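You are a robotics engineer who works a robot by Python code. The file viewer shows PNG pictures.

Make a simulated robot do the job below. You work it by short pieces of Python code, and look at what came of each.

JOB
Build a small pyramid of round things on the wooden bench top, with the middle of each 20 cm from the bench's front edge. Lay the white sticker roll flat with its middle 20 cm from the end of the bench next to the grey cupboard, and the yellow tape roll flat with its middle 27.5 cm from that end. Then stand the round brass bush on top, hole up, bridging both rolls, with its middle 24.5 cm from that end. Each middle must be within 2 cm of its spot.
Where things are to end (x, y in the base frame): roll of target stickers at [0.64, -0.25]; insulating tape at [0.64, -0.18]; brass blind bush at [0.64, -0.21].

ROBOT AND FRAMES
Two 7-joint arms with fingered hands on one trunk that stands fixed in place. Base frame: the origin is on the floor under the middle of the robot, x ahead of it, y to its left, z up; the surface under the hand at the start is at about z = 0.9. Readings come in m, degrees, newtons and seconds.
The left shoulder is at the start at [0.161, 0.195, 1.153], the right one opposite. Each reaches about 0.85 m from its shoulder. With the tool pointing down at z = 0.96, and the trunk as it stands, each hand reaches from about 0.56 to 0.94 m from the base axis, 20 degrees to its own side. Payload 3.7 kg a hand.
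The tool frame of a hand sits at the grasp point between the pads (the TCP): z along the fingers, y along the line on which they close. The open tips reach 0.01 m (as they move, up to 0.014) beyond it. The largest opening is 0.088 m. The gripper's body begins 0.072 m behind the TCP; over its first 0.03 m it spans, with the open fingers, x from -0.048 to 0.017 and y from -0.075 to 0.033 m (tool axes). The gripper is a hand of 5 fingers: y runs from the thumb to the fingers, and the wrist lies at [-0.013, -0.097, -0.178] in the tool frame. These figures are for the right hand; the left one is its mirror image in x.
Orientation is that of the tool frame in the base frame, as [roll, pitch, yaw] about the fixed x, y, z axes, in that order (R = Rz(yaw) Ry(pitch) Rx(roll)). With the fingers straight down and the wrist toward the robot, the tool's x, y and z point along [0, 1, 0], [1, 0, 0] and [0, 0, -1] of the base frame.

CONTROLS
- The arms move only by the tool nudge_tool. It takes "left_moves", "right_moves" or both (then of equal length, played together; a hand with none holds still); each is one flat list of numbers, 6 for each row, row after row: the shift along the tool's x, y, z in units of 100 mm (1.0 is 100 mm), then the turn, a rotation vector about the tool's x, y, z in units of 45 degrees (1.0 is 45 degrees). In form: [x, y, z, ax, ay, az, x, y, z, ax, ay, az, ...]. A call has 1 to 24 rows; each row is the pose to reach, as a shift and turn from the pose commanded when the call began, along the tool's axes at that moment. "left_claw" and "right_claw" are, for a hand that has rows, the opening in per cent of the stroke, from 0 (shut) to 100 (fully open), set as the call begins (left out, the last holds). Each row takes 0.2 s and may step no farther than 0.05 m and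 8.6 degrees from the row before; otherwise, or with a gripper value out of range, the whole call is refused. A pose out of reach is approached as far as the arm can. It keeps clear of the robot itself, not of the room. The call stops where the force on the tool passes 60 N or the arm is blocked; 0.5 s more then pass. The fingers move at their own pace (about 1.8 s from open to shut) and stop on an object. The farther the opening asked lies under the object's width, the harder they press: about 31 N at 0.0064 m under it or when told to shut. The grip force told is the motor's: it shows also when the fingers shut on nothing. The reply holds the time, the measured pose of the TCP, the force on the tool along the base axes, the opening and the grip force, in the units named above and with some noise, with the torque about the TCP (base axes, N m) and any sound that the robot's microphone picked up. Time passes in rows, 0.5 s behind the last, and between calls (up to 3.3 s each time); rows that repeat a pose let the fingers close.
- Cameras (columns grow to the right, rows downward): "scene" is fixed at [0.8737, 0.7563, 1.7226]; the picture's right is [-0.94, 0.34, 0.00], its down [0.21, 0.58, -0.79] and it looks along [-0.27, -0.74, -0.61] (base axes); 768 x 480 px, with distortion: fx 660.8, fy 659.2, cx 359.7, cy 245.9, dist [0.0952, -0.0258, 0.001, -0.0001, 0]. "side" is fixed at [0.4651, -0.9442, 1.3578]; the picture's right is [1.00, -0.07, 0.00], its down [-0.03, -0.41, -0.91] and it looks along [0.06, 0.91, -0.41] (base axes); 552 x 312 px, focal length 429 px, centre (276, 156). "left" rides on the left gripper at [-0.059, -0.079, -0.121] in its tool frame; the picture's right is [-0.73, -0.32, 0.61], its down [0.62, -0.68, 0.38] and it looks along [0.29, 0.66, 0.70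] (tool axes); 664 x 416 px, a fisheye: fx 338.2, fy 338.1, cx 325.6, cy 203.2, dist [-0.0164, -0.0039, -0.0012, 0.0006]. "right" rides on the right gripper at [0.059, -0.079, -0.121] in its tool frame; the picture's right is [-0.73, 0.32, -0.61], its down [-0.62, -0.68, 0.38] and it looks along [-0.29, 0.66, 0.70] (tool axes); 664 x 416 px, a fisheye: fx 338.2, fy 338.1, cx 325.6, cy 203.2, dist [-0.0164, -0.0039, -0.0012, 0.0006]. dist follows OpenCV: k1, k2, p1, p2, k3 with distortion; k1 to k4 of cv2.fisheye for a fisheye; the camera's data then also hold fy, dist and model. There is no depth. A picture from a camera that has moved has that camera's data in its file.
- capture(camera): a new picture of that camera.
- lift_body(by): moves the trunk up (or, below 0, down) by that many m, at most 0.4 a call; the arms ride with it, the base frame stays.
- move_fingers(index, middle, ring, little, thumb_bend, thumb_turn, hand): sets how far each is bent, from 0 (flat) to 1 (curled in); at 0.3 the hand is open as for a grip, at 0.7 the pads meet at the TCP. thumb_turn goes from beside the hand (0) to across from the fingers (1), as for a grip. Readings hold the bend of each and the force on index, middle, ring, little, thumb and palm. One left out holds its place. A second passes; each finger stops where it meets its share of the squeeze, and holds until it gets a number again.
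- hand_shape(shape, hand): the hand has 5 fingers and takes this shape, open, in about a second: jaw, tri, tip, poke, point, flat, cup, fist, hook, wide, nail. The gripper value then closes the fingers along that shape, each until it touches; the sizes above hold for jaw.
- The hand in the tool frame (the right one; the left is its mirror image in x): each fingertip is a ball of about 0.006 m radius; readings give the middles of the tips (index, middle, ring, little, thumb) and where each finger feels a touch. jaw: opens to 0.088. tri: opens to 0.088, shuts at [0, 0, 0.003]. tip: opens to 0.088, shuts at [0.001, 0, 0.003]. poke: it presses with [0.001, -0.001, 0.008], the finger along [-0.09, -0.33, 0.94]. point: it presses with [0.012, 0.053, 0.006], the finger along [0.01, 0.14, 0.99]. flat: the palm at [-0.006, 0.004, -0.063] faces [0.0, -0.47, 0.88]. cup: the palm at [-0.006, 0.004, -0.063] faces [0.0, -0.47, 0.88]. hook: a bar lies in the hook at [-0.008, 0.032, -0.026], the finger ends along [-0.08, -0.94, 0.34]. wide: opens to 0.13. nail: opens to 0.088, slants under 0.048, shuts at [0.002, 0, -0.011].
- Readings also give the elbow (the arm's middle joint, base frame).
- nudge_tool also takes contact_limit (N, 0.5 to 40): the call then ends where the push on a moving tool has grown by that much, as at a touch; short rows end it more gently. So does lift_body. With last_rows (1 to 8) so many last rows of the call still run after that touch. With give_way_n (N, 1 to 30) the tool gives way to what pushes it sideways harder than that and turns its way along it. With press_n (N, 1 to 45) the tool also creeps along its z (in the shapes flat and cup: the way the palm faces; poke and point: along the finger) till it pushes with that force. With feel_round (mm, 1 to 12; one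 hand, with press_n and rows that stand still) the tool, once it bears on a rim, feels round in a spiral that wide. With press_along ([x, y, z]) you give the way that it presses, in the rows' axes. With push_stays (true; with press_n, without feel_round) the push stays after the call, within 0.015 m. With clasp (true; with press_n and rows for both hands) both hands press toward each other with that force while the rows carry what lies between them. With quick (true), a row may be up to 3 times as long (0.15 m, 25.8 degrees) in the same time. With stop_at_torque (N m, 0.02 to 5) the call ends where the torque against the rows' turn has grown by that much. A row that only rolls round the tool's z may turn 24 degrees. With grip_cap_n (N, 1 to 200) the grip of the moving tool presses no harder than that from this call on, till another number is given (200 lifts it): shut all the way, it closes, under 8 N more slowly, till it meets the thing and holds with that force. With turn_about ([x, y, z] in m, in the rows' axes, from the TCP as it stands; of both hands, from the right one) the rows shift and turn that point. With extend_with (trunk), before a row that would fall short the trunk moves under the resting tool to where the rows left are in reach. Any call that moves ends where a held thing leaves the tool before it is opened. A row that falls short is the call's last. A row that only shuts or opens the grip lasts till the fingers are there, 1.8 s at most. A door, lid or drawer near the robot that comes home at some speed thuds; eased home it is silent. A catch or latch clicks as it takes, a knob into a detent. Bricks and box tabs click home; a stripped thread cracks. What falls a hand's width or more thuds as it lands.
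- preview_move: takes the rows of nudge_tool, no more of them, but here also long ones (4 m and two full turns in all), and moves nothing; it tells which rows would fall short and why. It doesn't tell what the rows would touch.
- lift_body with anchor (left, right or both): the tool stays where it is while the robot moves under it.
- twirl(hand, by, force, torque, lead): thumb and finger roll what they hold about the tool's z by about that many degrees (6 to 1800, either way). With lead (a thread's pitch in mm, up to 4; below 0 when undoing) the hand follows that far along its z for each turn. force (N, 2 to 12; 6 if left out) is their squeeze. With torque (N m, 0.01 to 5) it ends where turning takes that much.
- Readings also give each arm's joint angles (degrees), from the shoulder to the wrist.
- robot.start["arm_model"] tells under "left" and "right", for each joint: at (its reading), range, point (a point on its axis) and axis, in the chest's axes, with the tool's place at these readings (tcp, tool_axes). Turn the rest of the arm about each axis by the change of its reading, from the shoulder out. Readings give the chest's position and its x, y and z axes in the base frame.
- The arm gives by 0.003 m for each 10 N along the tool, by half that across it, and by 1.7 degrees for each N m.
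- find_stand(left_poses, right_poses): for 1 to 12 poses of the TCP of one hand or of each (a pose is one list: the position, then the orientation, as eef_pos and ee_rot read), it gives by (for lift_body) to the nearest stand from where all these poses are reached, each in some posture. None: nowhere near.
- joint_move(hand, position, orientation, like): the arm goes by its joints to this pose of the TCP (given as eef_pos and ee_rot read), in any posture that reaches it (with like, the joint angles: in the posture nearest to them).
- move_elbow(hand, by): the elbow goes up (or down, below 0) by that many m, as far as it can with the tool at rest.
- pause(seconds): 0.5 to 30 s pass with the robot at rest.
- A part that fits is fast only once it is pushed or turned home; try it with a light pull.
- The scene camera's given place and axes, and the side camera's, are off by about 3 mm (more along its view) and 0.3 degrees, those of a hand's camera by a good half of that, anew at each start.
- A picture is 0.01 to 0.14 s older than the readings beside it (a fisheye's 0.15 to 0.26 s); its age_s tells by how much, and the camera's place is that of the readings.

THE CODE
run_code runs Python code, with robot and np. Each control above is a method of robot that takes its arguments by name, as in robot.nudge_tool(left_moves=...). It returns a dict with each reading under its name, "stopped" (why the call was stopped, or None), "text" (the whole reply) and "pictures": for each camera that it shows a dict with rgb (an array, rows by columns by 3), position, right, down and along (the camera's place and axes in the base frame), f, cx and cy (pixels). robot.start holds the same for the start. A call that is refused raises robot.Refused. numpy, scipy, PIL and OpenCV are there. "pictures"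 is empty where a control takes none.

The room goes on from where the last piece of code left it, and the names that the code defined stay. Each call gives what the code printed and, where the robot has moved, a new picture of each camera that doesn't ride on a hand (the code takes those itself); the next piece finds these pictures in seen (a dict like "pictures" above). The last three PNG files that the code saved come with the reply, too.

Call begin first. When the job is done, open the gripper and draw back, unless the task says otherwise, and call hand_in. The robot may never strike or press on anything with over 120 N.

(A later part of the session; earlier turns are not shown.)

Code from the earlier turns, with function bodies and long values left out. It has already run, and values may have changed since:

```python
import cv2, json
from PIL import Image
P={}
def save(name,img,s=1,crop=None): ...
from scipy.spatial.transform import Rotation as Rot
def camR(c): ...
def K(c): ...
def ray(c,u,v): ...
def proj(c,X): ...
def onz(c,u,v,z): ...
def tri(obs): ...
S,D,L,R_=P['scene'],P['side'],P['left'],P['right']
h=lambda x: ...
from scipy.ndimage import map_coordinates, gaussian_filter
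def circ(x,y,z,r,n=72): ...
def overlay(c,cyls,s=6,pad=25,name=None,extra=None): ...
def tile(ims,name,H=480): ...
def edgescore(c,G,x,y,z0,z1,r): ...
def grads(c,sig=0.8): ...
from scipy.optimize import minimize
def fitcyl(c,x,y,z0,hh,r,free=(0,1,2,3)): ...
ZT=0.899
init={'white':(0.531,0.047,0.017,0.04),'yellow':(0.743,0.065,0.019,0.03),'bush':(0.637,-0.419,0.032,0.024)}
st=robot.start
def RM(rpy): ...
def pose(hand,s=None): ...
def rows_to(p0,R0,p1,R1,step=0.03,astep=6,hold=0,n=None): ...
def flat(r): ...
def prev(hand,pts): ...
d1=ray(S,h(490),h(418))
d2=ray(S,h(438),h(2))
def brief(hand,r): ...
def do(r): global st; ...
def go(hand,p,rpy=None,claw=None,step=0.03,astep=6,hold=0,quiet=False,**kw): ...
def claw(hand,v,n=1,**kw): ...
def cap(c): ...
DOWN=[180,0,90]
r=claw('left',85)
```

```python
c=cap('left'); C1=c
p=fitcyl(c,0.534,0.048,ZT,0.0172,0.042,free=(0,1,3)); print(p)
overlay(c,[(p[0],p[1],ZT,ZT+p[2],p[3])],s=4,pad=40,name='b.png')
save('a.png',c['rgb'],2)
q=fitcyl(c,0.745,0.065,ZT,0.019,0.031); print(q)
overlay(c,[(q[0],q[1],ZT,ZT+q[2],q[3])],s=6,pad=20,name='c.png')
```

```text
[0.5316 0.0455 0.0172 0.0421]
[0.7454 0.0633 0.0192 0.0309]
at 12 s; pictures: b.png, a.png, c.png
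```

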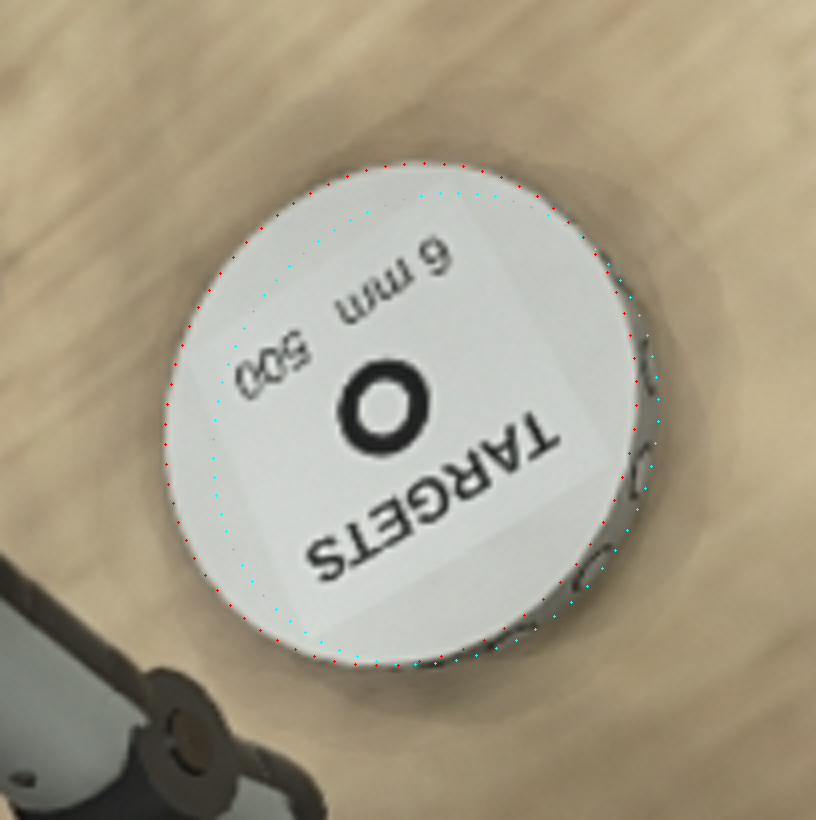

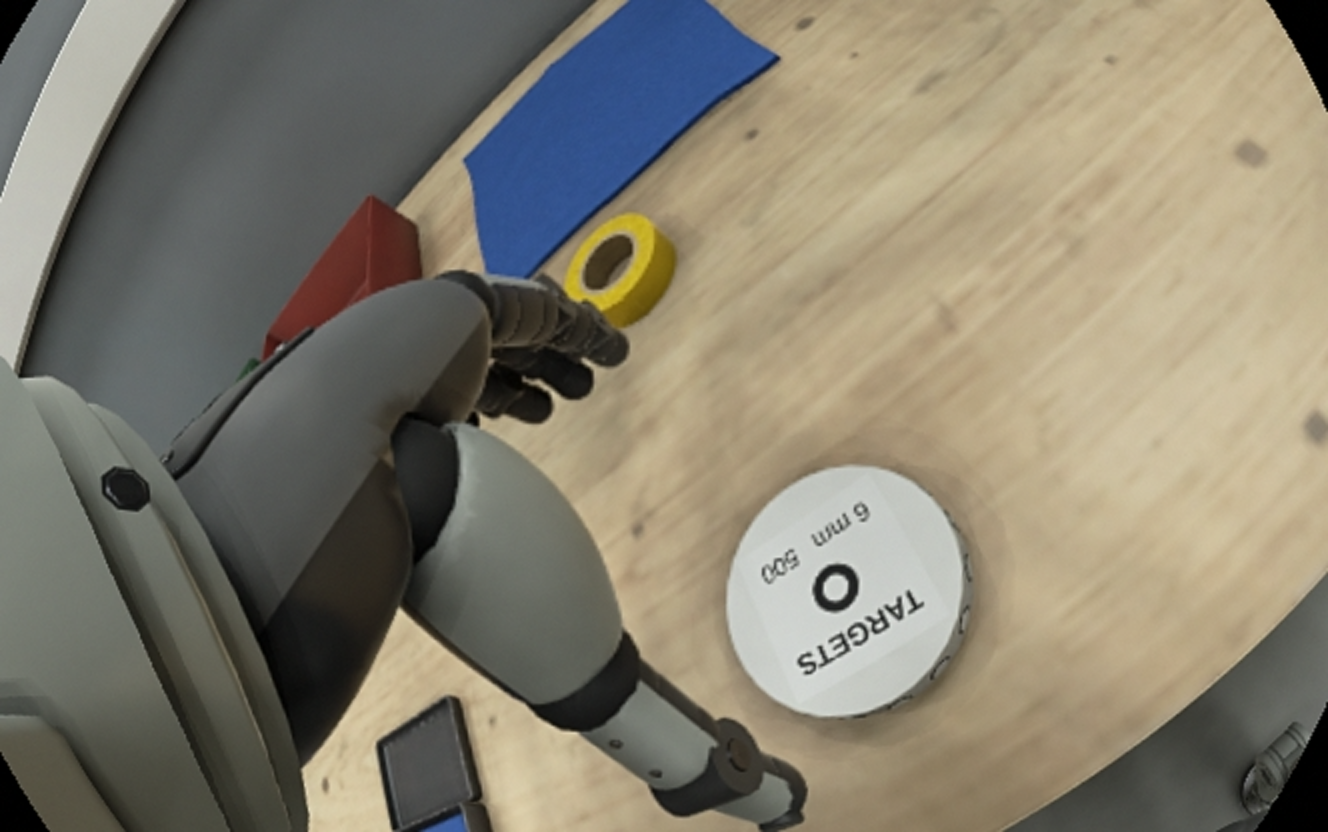

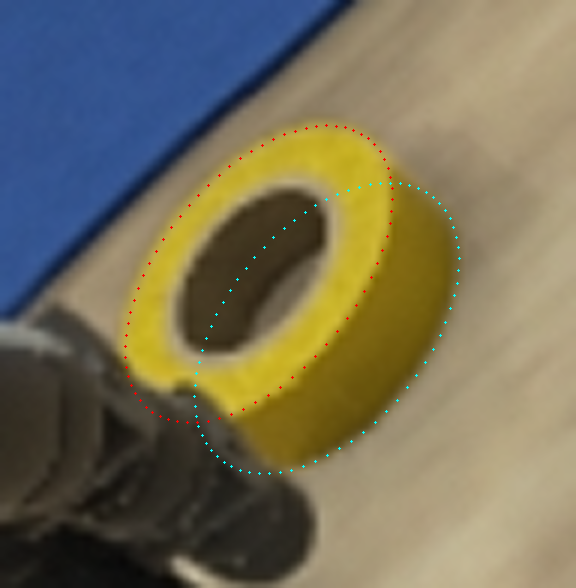

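```python
go('left',[0.5315,0.046,0.935],DOWN,step=0.02,hold=1)
c=cap('left'); p=fitcyl(c,0.5316,0.0455,ZT,0.0172,0.042,free=(0,1,3)); print(p)
r=go('left',[0.5315,0.046,0.897],DOWN,step=0.002,contact_limit=2)
print(r['text'])
c=cap('left'); save('a.png',c['rgb'],2)
```

```text
left t 13.1 stop None pos [0.5313 0.0438 0.9355] rot [179.9, 0.0, 90.0] F [-0.3, 1.1, 0.5] w 0.1102 gf 0.0 ff [0.1, 0.0, 0.0, 0.1, 0.0, 0.0]
[0.5328 0.0451 0.0172 0.042 ]
left t 17.4 stop stopped in row 19 (left hand): the force on the tool changed by as much as was asked; the commanded pose now lies on the row's line, as far along as the tool got pos [0.5308 0.046  0.9017] rot [179.8, 0.0, 90.0] F [-0.9, 0.5, 0.4] w 0.1102 gf 0.0 ff [0.0, 0.5, 0.0, 0.0, 0.0, 0.0]
   >> left_touch: [-, [0.0069, 0.0646, 0.0035], -, -, -]
t: 17.4
left_eef_pos: [0.5308, 0.046, 0.9017]
left_ee_rot: [179.8, 0.0, 90.0]
left_force: [-0.9, 0.5, 0.4]
left_ft_torque: [-0.01, -0.04, 0.03]
left_grip_width: 0.1102
left_grip_force: 0.0
left_shape: wide
left_bend: [0.23, 0.22, 0.21, 0.14, 0.0, 1.0]
left_finger forces: [0.0, 0.5, 0.0, 0.0, 0.0, 0.0]
left_fingertips: [[-0.0056, 0.0604, -0.0042], [0.0095, 0.0615, -0.0045], [0.0228, 0.0621, -0.0061], [0.0359, 0.0568, -0.0231], [0.0, -0.0615, -0.005]]
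left_touch: [-, [0.0069, 0.0646, 0.0035], -, -, -]
left_joint angles: [99.4, 36.2, -92.3, 132.3, 39.0, -93.6, 95.3]
left_elbow: [0.439, 0.3695, 1.0887]
right_eef_pos: [0.489, -0.4599, 1.1798]
right_ee_rot: [179.8, 0.1, 89.9]
right_force: [-0.1, 0.3, -0.4]
right_ft_torque: [0.01, 0.01, -0.01]
right_grip_width: 0.0877
right_grip_force: 0.1
right_shape: jaw
right_bend: [0.3, 0.3, 0.3, 0.3, 0.3, 0.97]
right_finger forces: [0.0, 0.0, 0.0, 0.0, 0.0, 0.0]
right_fingertips: [[0.0049, 0.0492, 0.0013], [-0.0084, 0.0497, 0.0023], [-0.0234, 0.0499, 0.0003], [-0.0362, 0.0486, -0.0165], [0.0006, -0.0503, 0.001]]
right_joint angles: [39.5, 81.0, 30.9, 110.3, 85.7, -103.3, 16.0]
right_elbow: [0.1949, -0.5271, 1.1275]
left joints allow a turn about the tool's z of: [260.0, -80.0]
trunk travel left (down, up): [-0.175, 0.241]
chest position: [0.1421, 0.0004, 1.1606]
chest axes: [[0.9274, 0.0, -0.3741], [0.0, 1.0, 0.0], [0.3741, 0.0, 0.9274]]
stopped in row 19 (left hand): the force on the tool changed by as much as was asked; the commanded pose now lies on the row's line, as far along as the tool got
at 17 s; pictures: scene, side, a.png
```

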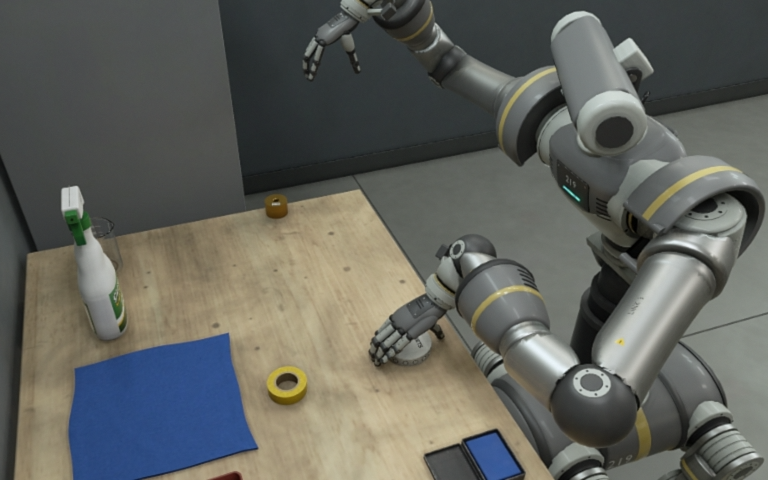

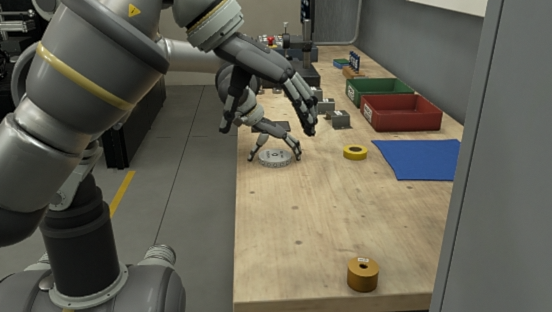

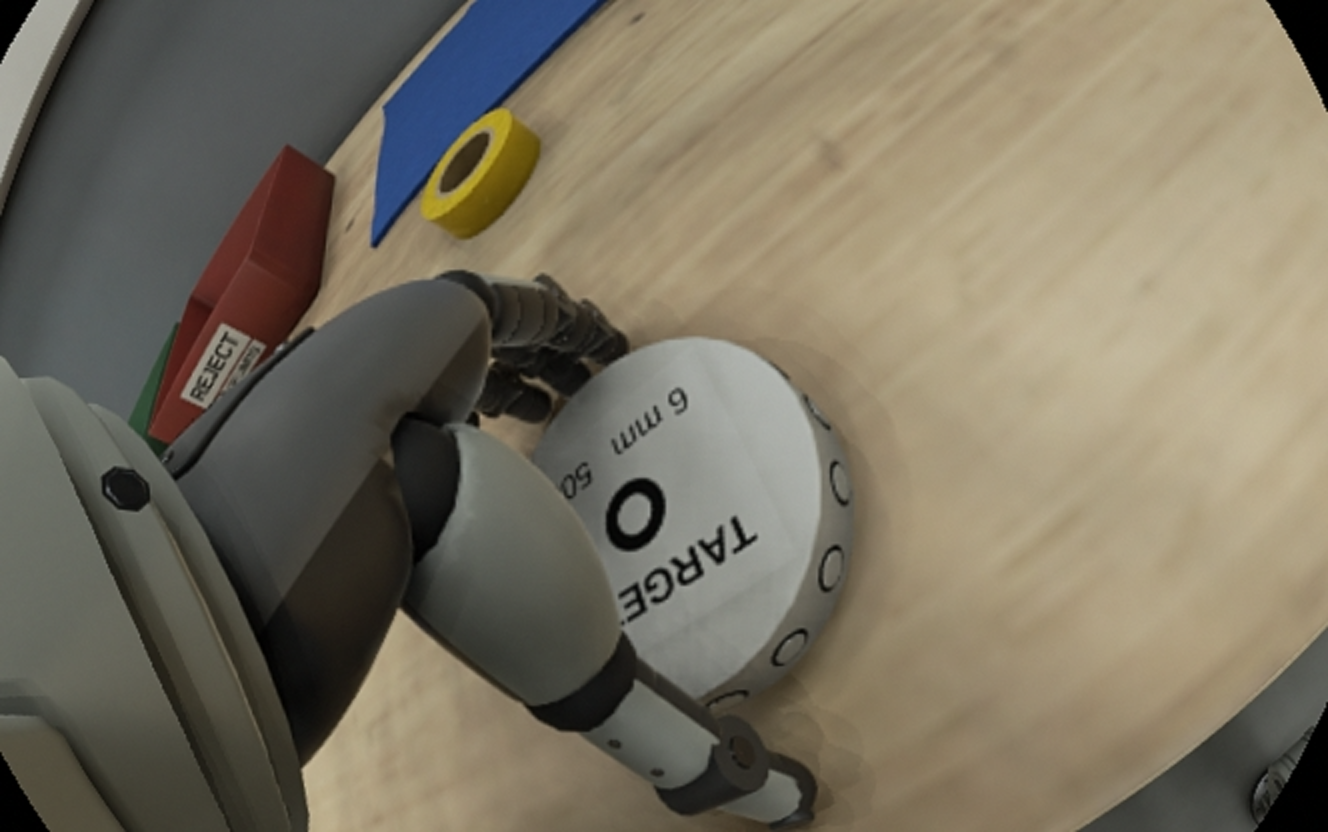

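```python
go('left',[0.5322,0.0445,0.9105],DOWN,step=0.005,hold=1)
r=claw('left',40,n=6,grip_cap_n=14)
print(np.array(r['left_fingertips']), r.get('left_touch'))
c=cap('left'); save('a.png',c['rgb'],2)
```

```text
left t 18.2 stop None pos [0.5324 0.0448 0.9127] rot [-179.6, -0.3, 90.0] F [-1.0, -0.3, 0.1] w 0.1101 gf 0.0 ff [0.1, 0.1, 0.0, 0.0, 0.0, 0.0]
left t 20.6 stop None pos [0.5336 0.0452 0.9129] rot [-179.4, -0.2, 89.9] F [0.7, 0.1, 1.7] w 0.0807 gf 13.9 ff [9.7, 4.8, 1.4, 0.0, 16.4, 0.0]
   >> left_touch: [[-0.0051, 0.0387, 0.0013], [0.0094, 0.0393, 0.0032], [0.0203, 0.0336, 0.0], -, [-0.0017, -0.0445, -0.0061]]
[[-0.0055  0.0416  0.0031]
 [ 0.0101  0.0435  0.0024]
 [ 0.0229  0.0374 -0.0003]
 [ 0.0357  0.0363 -0.0112]
 [-0.0003 -0.0499  0.0005]] [[-0.0051, 0.0387, 0.0013], [0.0094, 0.0393, 0.0032], [0.0203, 0.0336, 0.0], None, [-0.0017, -0.0445, -0.0061]]
at 21 s; pictures: scene, side, a.png
```

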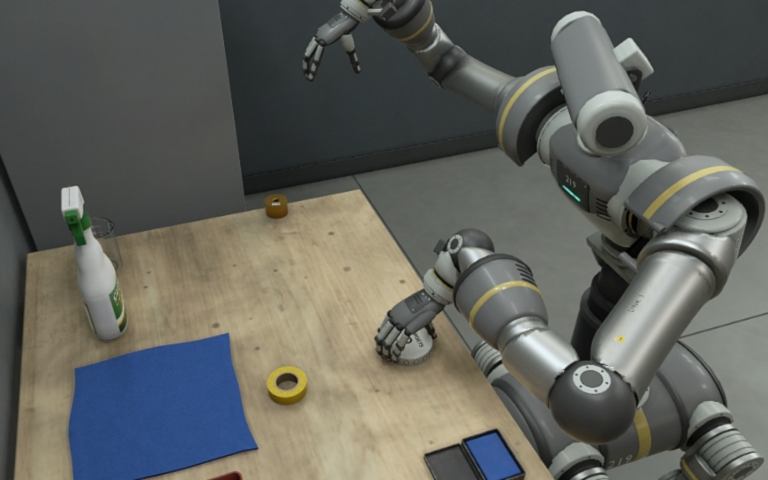

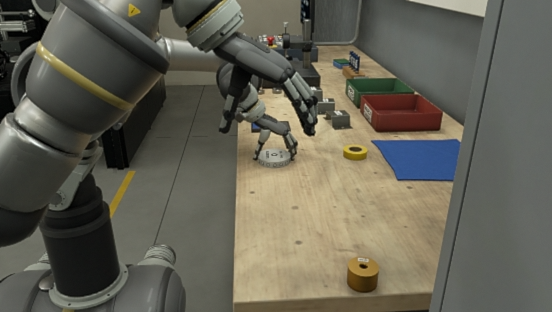

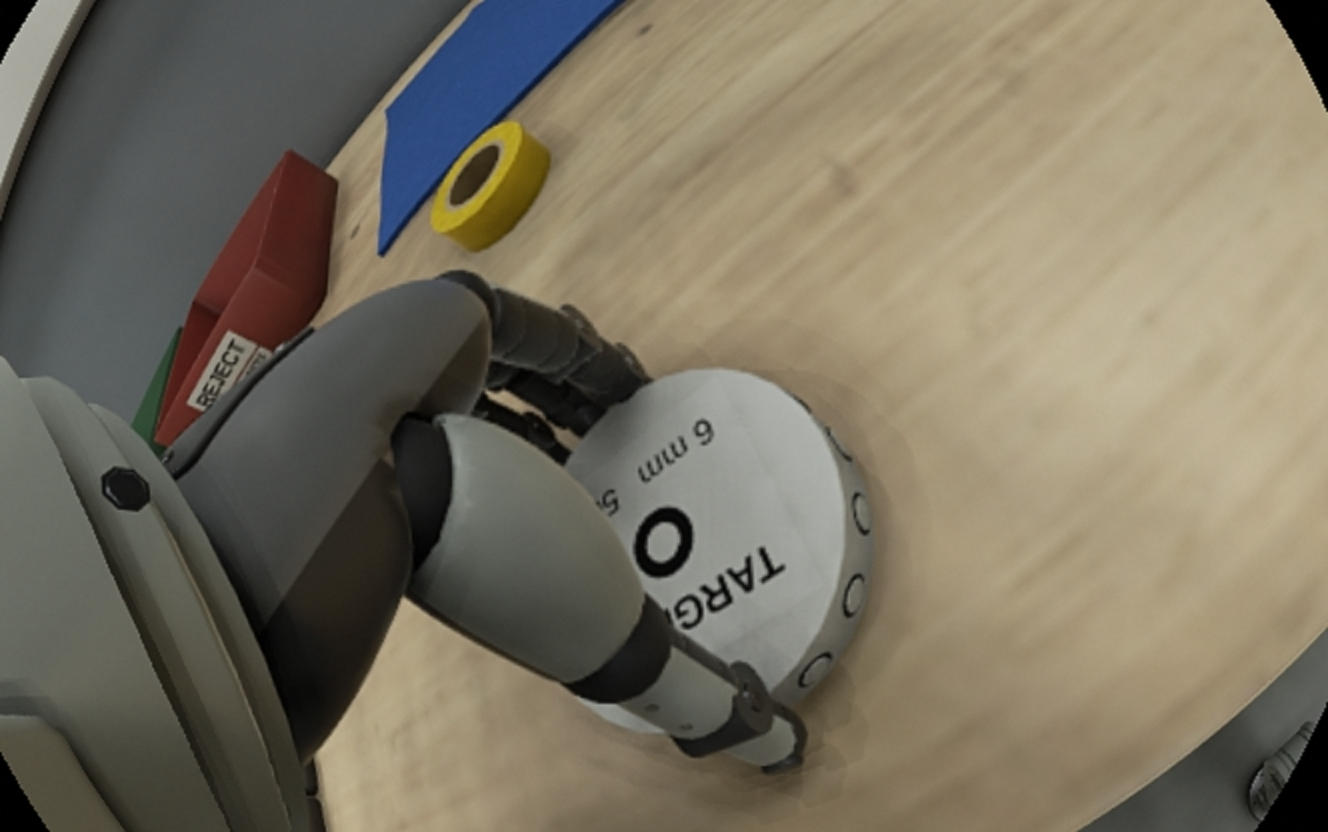

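```python
def rel(hand,d,n=1,hold=0,claw=None,quiet=False,**kw):
    p0,R0=pose(hand)
    return go(hand,p0+np.array(d),R0,step=max(np.linalg.norm(d)/n*1.0001,1e-6),hold=hold,claw=claw,quiet=quiet,**kw)
r=rel('left',[0,0,0.006],n=3,hold=2)
print(np.array(r['left_fingertips']))
c=cap('left'); save('a.png',c['rgb'],2)
d=cap('side'); save('b.png',d['rgb'],8,(235,125,320,185))
```

```text
left t 21.7 stop None pos [0.5333 0.0444 0.9158] rot [-179.5, -0.1, 90.0] F [-0.2, 0.4, -1.3] w 0.0803 gf 13.9 ff [9.2, 5.3, 1.7, 0.1, 15.8, 0.0]
   >> left_touch: [[-0.005, 0.0391, 0.0031], [0.008, 0.0391, 0.0028], [0.021, 0.0349, 0.0007], -, [0.0001, -0.0433, -0.0049]]
[[-0.0046  0.0417  0.0036]
 [ 0.0087  0.0431  0.0033]
 [ 0.0229  0.0374 -0.0003]
 [ 0.0357  0.0363 -0.0112]
 [-0.0003 -0.0499  0.0005]]
at 22 s; pictures: scene, side, a.png, b.png
```

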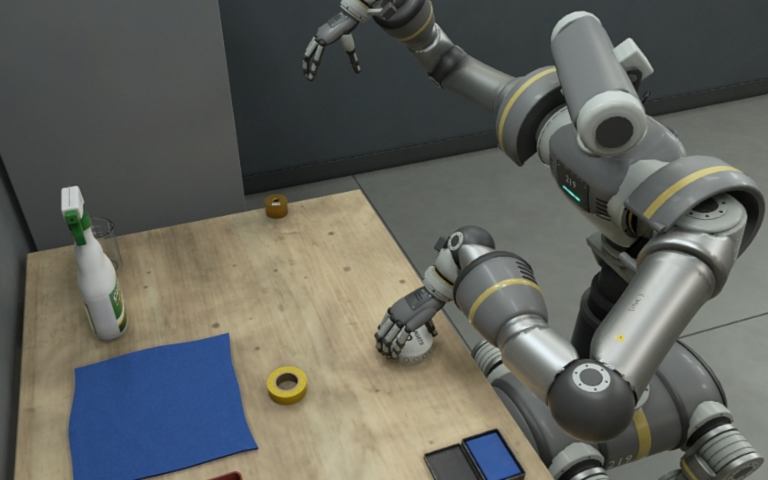

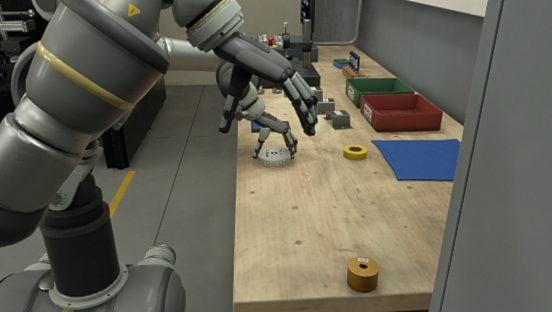

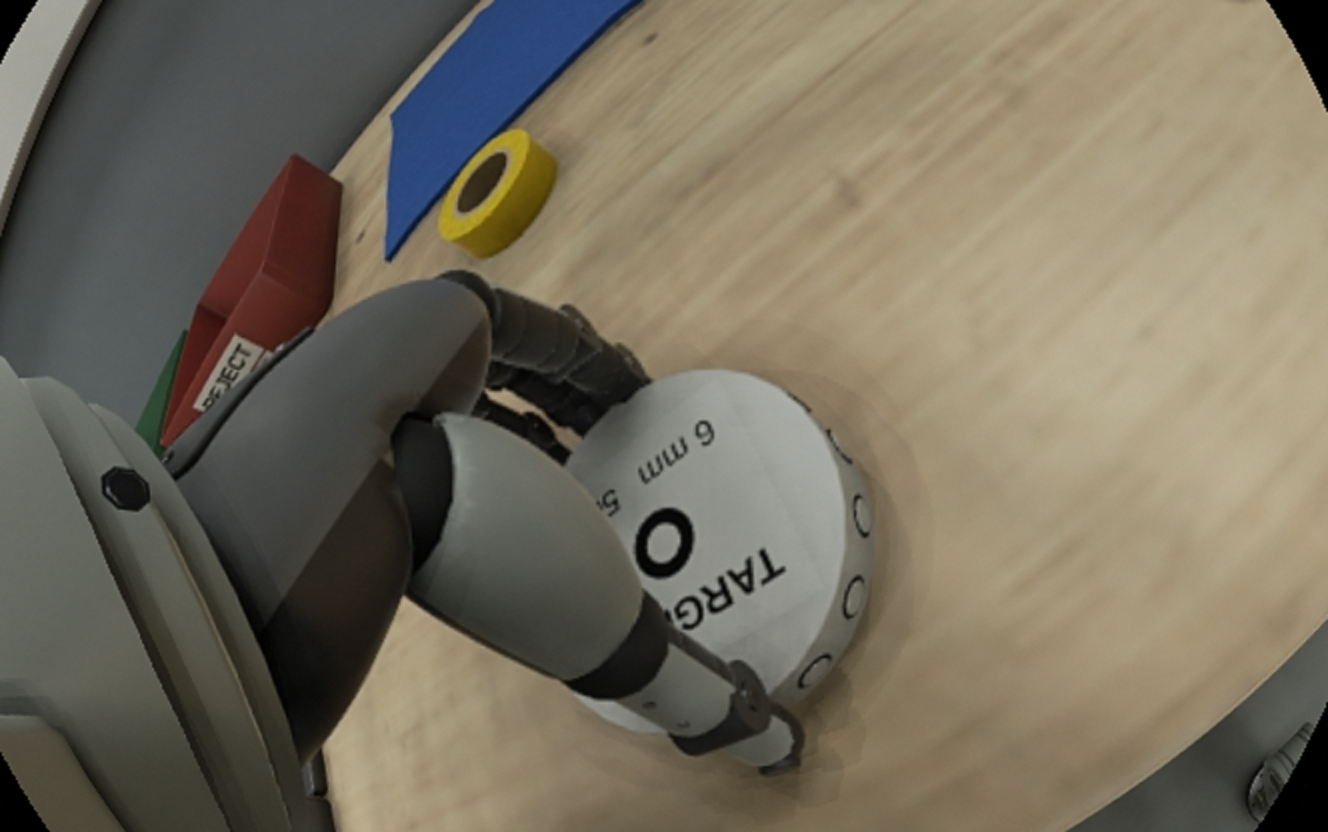

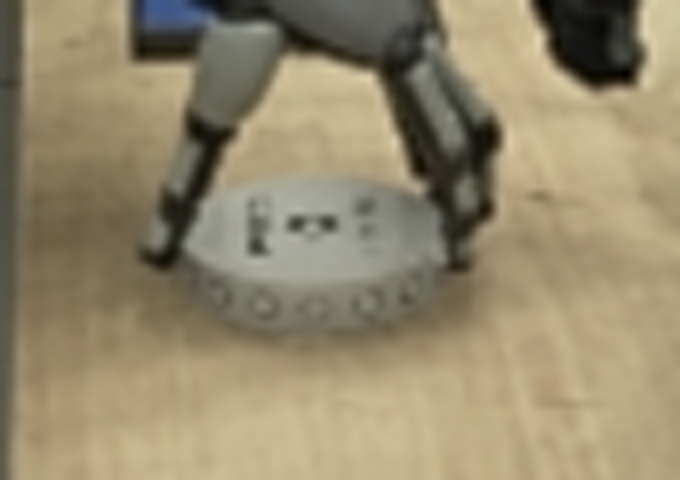

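```python
r=go('left',[0.533,0.0445,0.935],DOWN,step=0.006,hold=1)
if not r['stopped']:
    r=go('left',[0.642,-0.252,0.935],DOWN,step=0.015,hold=1)
c=cap('left'); save('a.png',c['rgb'],2)
```

```text
left t 22.9 stop None pos [0.5326 0.0441 0.9369] rot [179.9, 0.0, 90.1] F [-0.2, -0.8, 0.1] w 0.0803 gf 13.6 ff [9.2, 5.2, 1.7, 0.0, 15.7, 0.1]
   >> left_touch: [[-0.0056, 0.0389, 0.0027], [0.0078, 0.0387, 0.0033], [0.0207, 0.0344, 0.0007], -, [0.0004, -0.044, -0.0058]]
left t 27.8 stop None pos [ 0.6428 -0.2514  0.9331] rot [180.0, -0.1, 90.1] F [0.4, -0.7, -0.2] w 0.0804 gf 14.1 ff [9.5, 5.1, 2.4, 0.0, 16.0, 0.0]
   >> left_touch: [[-0.004, 0.0393, 0.0031], [0.0082, 0.0388, 0.0036], [0.0208, 0.0346, 0.0003], -, [0.0001, -0.0451, -0.0056]]
at 28 s; pictures: scene, side, a.png
```

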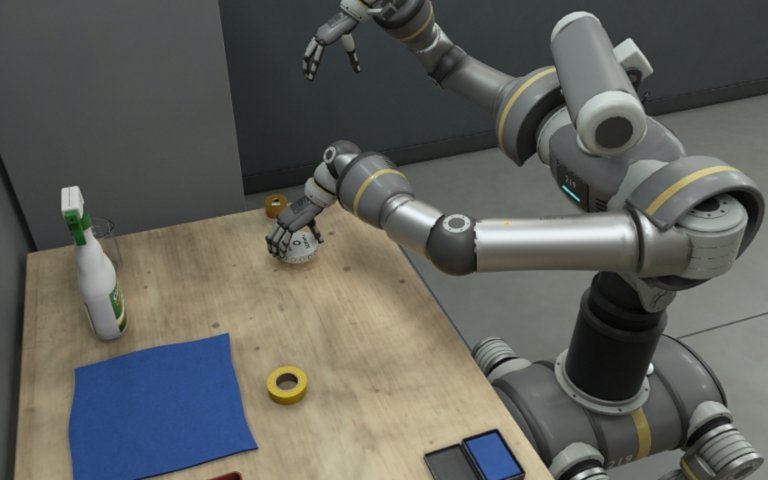

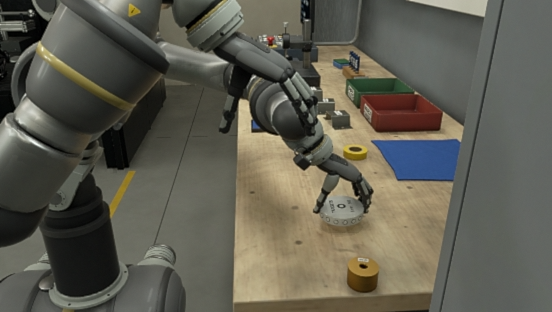

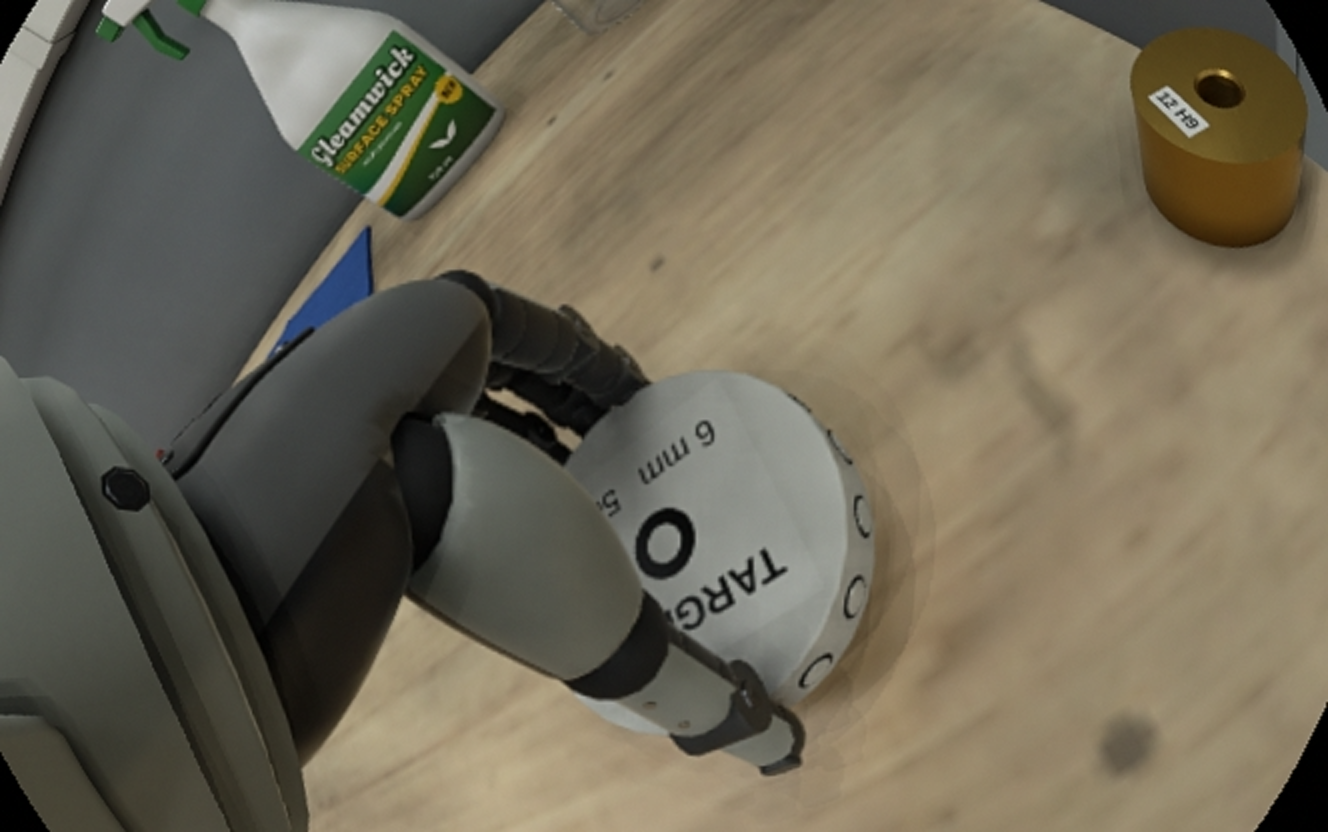

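```python
CB=c
r=go('left',[0.642,-0.2515,0.907],DOWN,step=0.002,contact_limit=2.5)
r=do(robot.pause(seconds=0.5)); brief('left',r)
```

```text
left t 30.8 stop stopped in row 13 (left hand): the force on the tool changed by as much as was asked; the commanded pose now lies on the row's line, as far along as the tool got pos [ 0.6418 -0.2533  0.9172] rot [-179.9, 0.0, 90.0] F [0.6, -1.3, 4.5] w 0.0771 gf 13.7 ff [8.5, 4.0, 2.0, 0.0, 14.2, 0.1]
   >> left_touch: [[-0.0052, 0.0386, 0.0038], [0.0082, 0.0384, 0.0028], [0.021, 0.034, 0.0011], -, [0.0001, -0.045, -0.001]]
left t 31.3 stop None pos [ 0.6418 -0.2534  0.9173] rot [-179.9, 0.0, 90.0] F [0.8, 0.0, 4.3] w 0.0771 gf 14.4 ff [8.5, 4.0, 1.7, 0.0, 13.9, 0.0]
   >> left_touch: [[-0.0045, 0.0396, 0.0027], [0.0077, 0.038, 0.0036], [0.0214, 0.0328, 0.0013], -, [0.0003, -0.0455, -0.0008]]
at 31 s; pictures: scene, side
```

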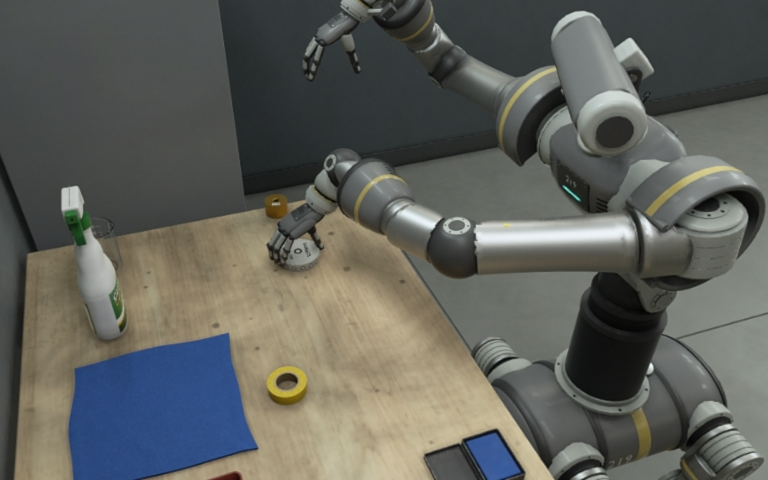

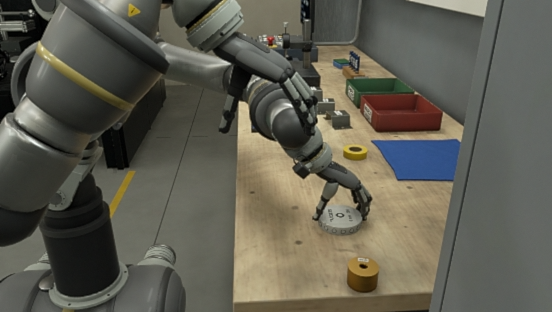

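```python
c=cap('left'); save('a.png',c['rgb'],2)
d=cap('side'); save('b.png',d['rgb'],8,(295,175,390,250))
print(np.array(st['left_fingertips']))
```

```text
[[-0.0046  0.0417  0.0036]
 [ 0.0085  0.042   0.0031]
 [ 0.0228  0.0382  0.0005]
 [ 0.0357  0.0363 -0.0112]
 [-0.0001 -0.0488  0.0024]]
at 31 s; pictures: a.png, b.png
```

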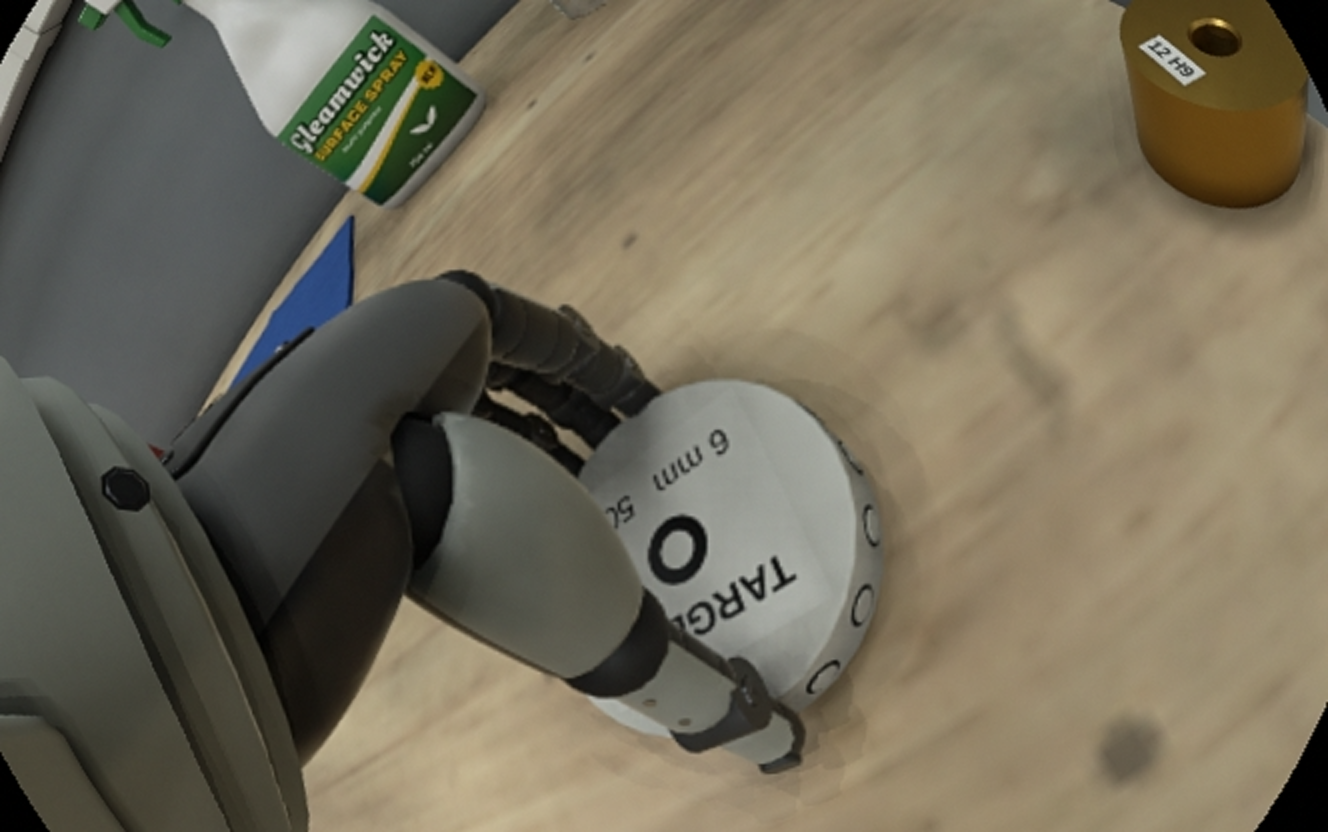

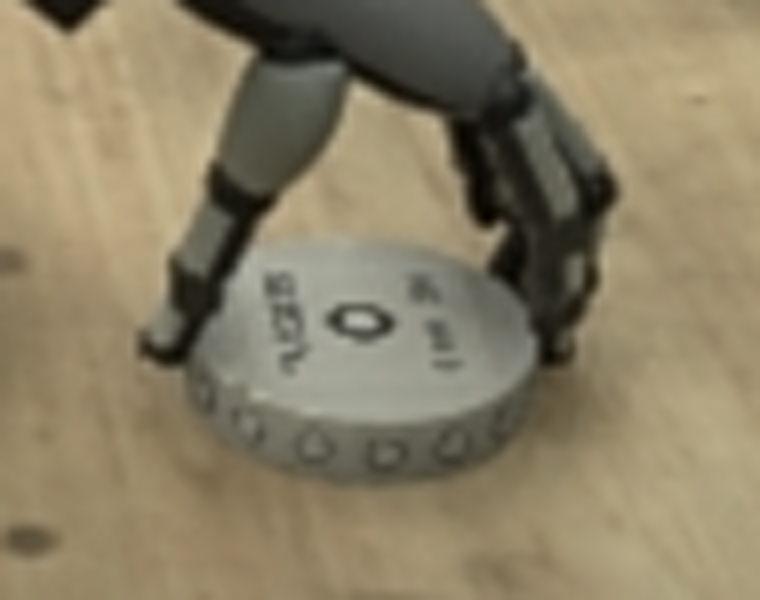

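```python
r=claw('left',85,n=5)
go('left',[0.642,-0.2515,0.99],DOWN,step=0.015,hold=1)
c=cap('left'); CW=c
p=fitcyl(c,0.639,-0.253,ZT,0.0172,0.042,free=(0,1,3)); print(p)
ims=[overlay(c,[(p[0],p[1],ZT,ZT+p[2],p[3])],s=4,pad=20)]
for cn in ('side','scene'):
    d=cap(cn); q=fitcyl(d,p[0],p[1],ZT,0.0172,0.042); print(cn,q)
    ims.append(overlay(d,[(q[0],q[1],ZT,ZT+q[2],q[3])],s=6,pad=10))
tile(ims,'a.png')
```

```text
left t 33.9 stop None pos [ 0.6418 -0.2534  0.9174] rot [179.9, -0.1, 89.9] F [0.3, 0.2, -0.2] w 0.1101 gf 0.0 ff [0.0, 0.0, 0.0, 0.0, 0.0, 0.0]
left t 35.5 stop None pos [ 0.642  -0.2506  0.9858] rot [-179.8, 0.5, 90.0] F [-0.6, -0.2, -0.3] w 0.1101 gf 0.1 ff [0.0, 0.0, 0.0, 0.0, 0.0, 0.0]
[ 0.639  -0.2524  0.0172  0.0419]
side [ 0.634  -0.2467  0.0176  0.0417]
scene [ 0.6387 -0.2459  0.0185  0.0416]
at 35 s; pictures: scene, side, a.png
```

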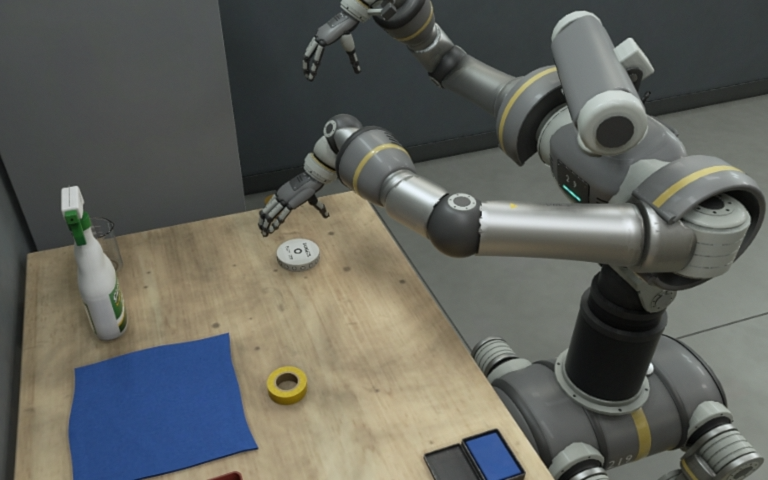

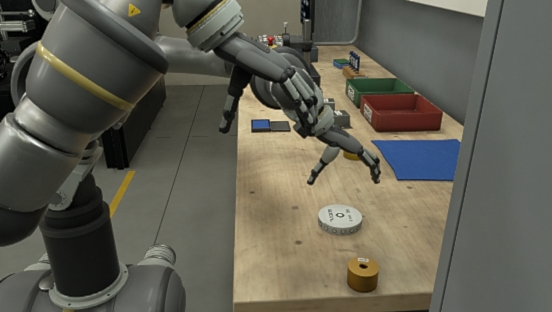

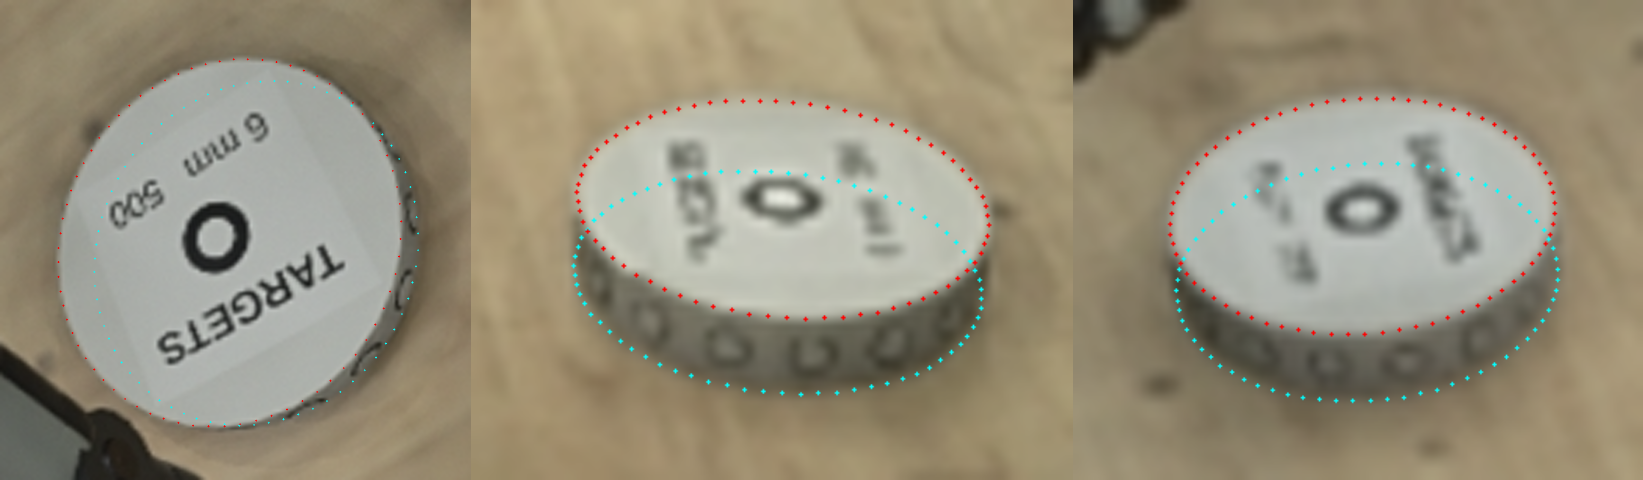

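```python
print('cloth',onz(S,h(515),h(897),0.9),onz(S,h(458),h(667),0.9),onz(S,h(480),h(800),0.9))
def goc(hand,p,rpy,**kw):
    r=go(hand,p,rpy,quiet=True,**kw)
    if not r['stopped']:
        p0,R0=pose(hand); R1=rpy if isinstance(rpy,Rot) else RM(rpy)
        if np.linalg.norm(p0-p)>0.0008 or np.degrees((R0.inv()*R1).magnitude())>0.3:
            r=go(hand,p,rpy,quiet=True,hold=1)
    brief(hand,r); return r
goc('left',[0.745,0.063,0.99],DOWN,hold=1)
r=do(robot.hand_shape(shape='jaw',hand='left'))
r=claw('left',90,n=3); print(np.array(r['left_fingertips']))
goc('left',[0.745,0.063,0.95],DOWN,step=0.015,hold=1)
c=cap('left')
q=fitcyl(c,0.745,0.064,ZT,0.019,0.031); print(q)
overlay(c,[(q[0],q[1],ZT,ZT+q[2],q[3])],s=5,pad=30,name='b.png'); save('a.png',c['rgb'],2)
```

```text
cloth [0.813  0.1576 0.9   ] [ 0.8074 -0.0863  0.9   ] [0.8189 0.0624 0.9   ]
left t 39.0 stop None pos [0.7451 0.0635 0.9892] rot [-179.6, -0.1, 90.0] F [-0.6, 0.0, -0.6] w 0.1101 gf 0.0 ff [0.0, 0.1, 0.0, 0.1, 0.1, 0.1]
left t 40.8 stop None pos [0.7451 0.0634 0.9894] rot [-179.6, -0.1, 90.0] F [0.1, -0.2, 0.5] w 0.0791 gf 0.0 ff [0.1, 0.0, 0.0, 0.0, 0.0, 0.0]
[[-0.0048  0.0459  0.0028]
 [ 0.0088  0.0443  0.0025]
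 [ 0.023   0.0458  0.0012]
 [ 0.0353  0.0457 -0.0147]
 [-0.0001 -0.0468  0.0018]]
left t 42.6 stop None pos [0.7458 0.0624 0.9487] rot [179.9, 0.1, 90.0] F [0.3, -0.2, 0.0] w 0.0791 gf 0.0 ff [0.0, 0.0, 0.0, 0.0, 0.0, 0.0]
[0.746  0.0643 0.019  0.0316]
at 43 s; pictures: scene, side, b.png, a.png
```

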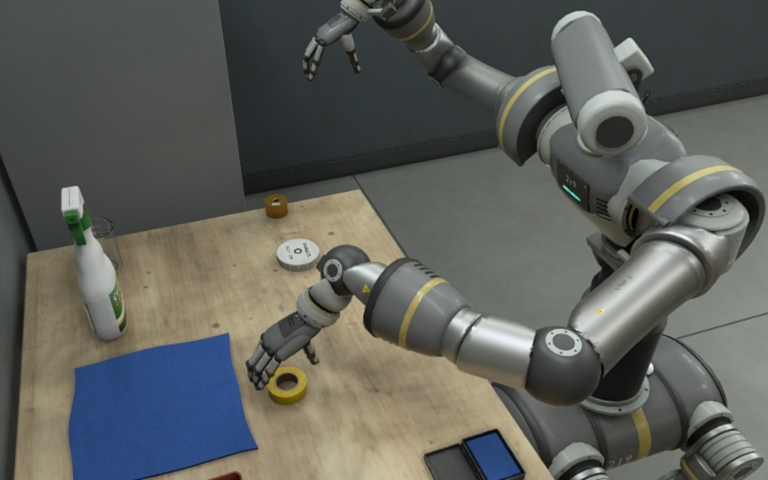

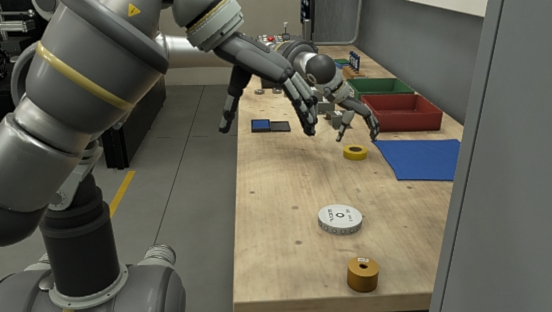

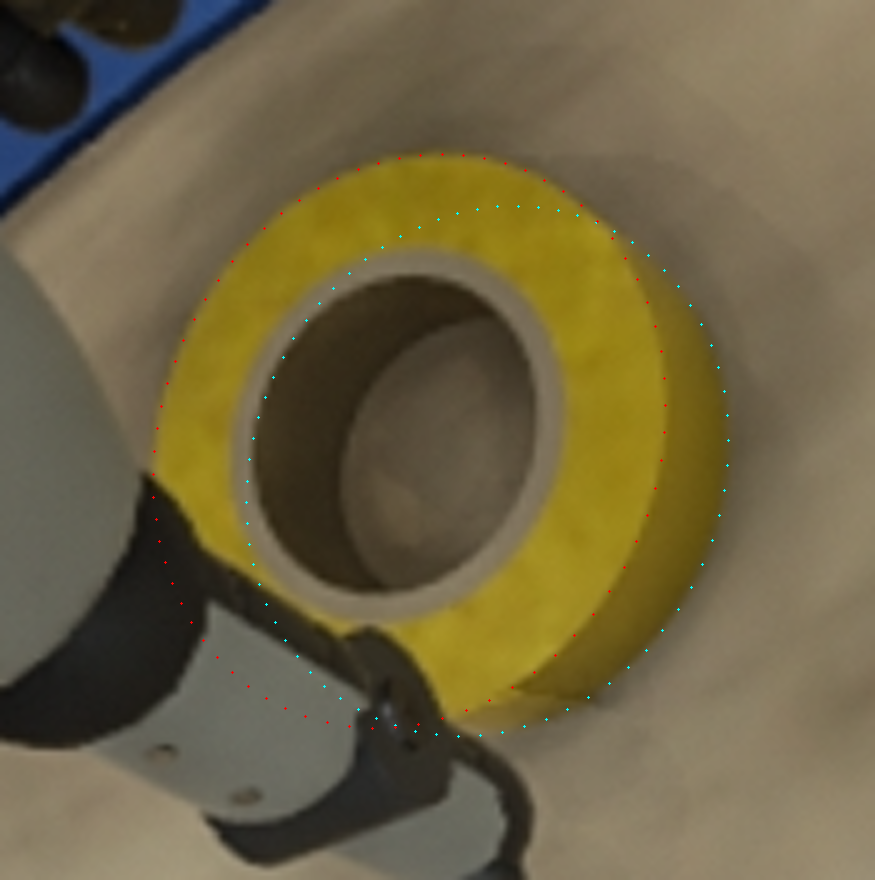

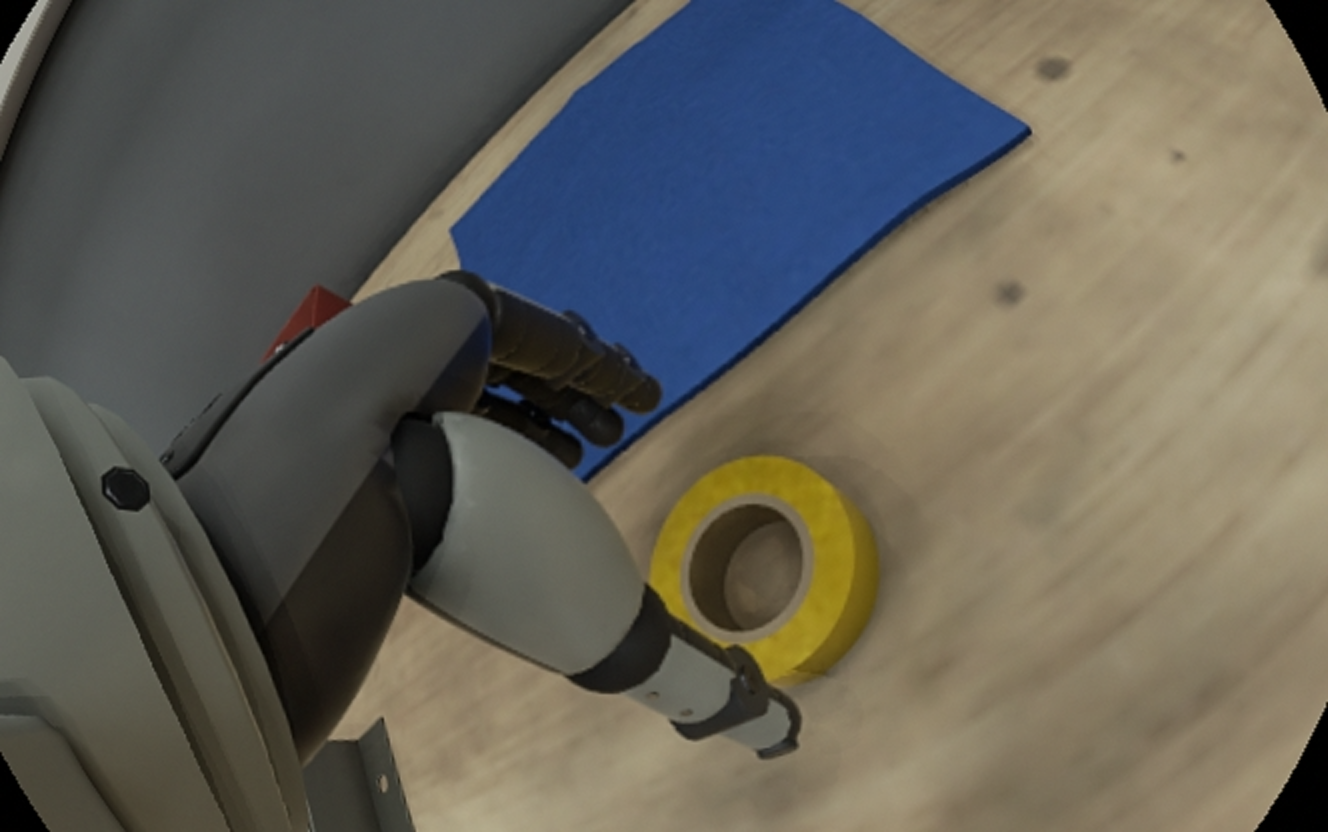

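```python
r=go('left',[0.7455,0.063,0.925],DOWN,step=0.01,hold=1)
r=go('left',[0.7455,0.063,0.9125],DOWN,step=0.003,hold=1,contact_limit=3)
if not r['stopped']:
    r=claw('left',30,n=6,grip_cap_n=10)
    print(np.array(r['left_fingertips']))
c=cap('left'); save('a.png',c['rgb'],2)
d=cap('side'); save('b.png',d['rgb'],8,(315,115,400,175))
```

```text
left t 43.6 stop None pos [0.7453 0.0638 0.9257] rot [179.9, 0.1, 90.0] F [0.3, 0.1, 0.6] w 0.0791 gf 0.0 ff [0.1, 0.0, 0.1, 0.0, 0.0, 0.1]
left t 45.0 stop None pos [0.7457 0.063  0.9151] rot [179.9, 0.1, 90.0] F [0.6, 0.5, 0.2] w 0.0791 gf 0.1 ff [0.1, 0.0, 0.0, 0.0, 0.0, 0.1]
left t 47.2 stop None pos [0.7456 0.0631 0.9152] rot [179.9, 0.1, 90.0] F [-0.7, 0.3, 0.0] w 0.0544 gf 10.2 ff [5.5, 3.4, 0.8, 0.1, 9.3, 0.0]
   >> left_touch: [[-0.0034, 0.0303, 0.0027], [0.0089, 0.0292, 0.0029], [0.0208, 0.0237, 0.0004], -, [-0.0007, -0.0303, 0.0029]]
[[-0.0057  0.0328  0.0031]
 [ 0.0104  0.0336  0.003 ]
 [ 0.023   0.027   0.0003]
 [ 0.0356  0.028  -0.0106]
 [-0.0019 -0.0338  0.0035]]
at 47 s; pictures: scene, side, a.png, b.png
```

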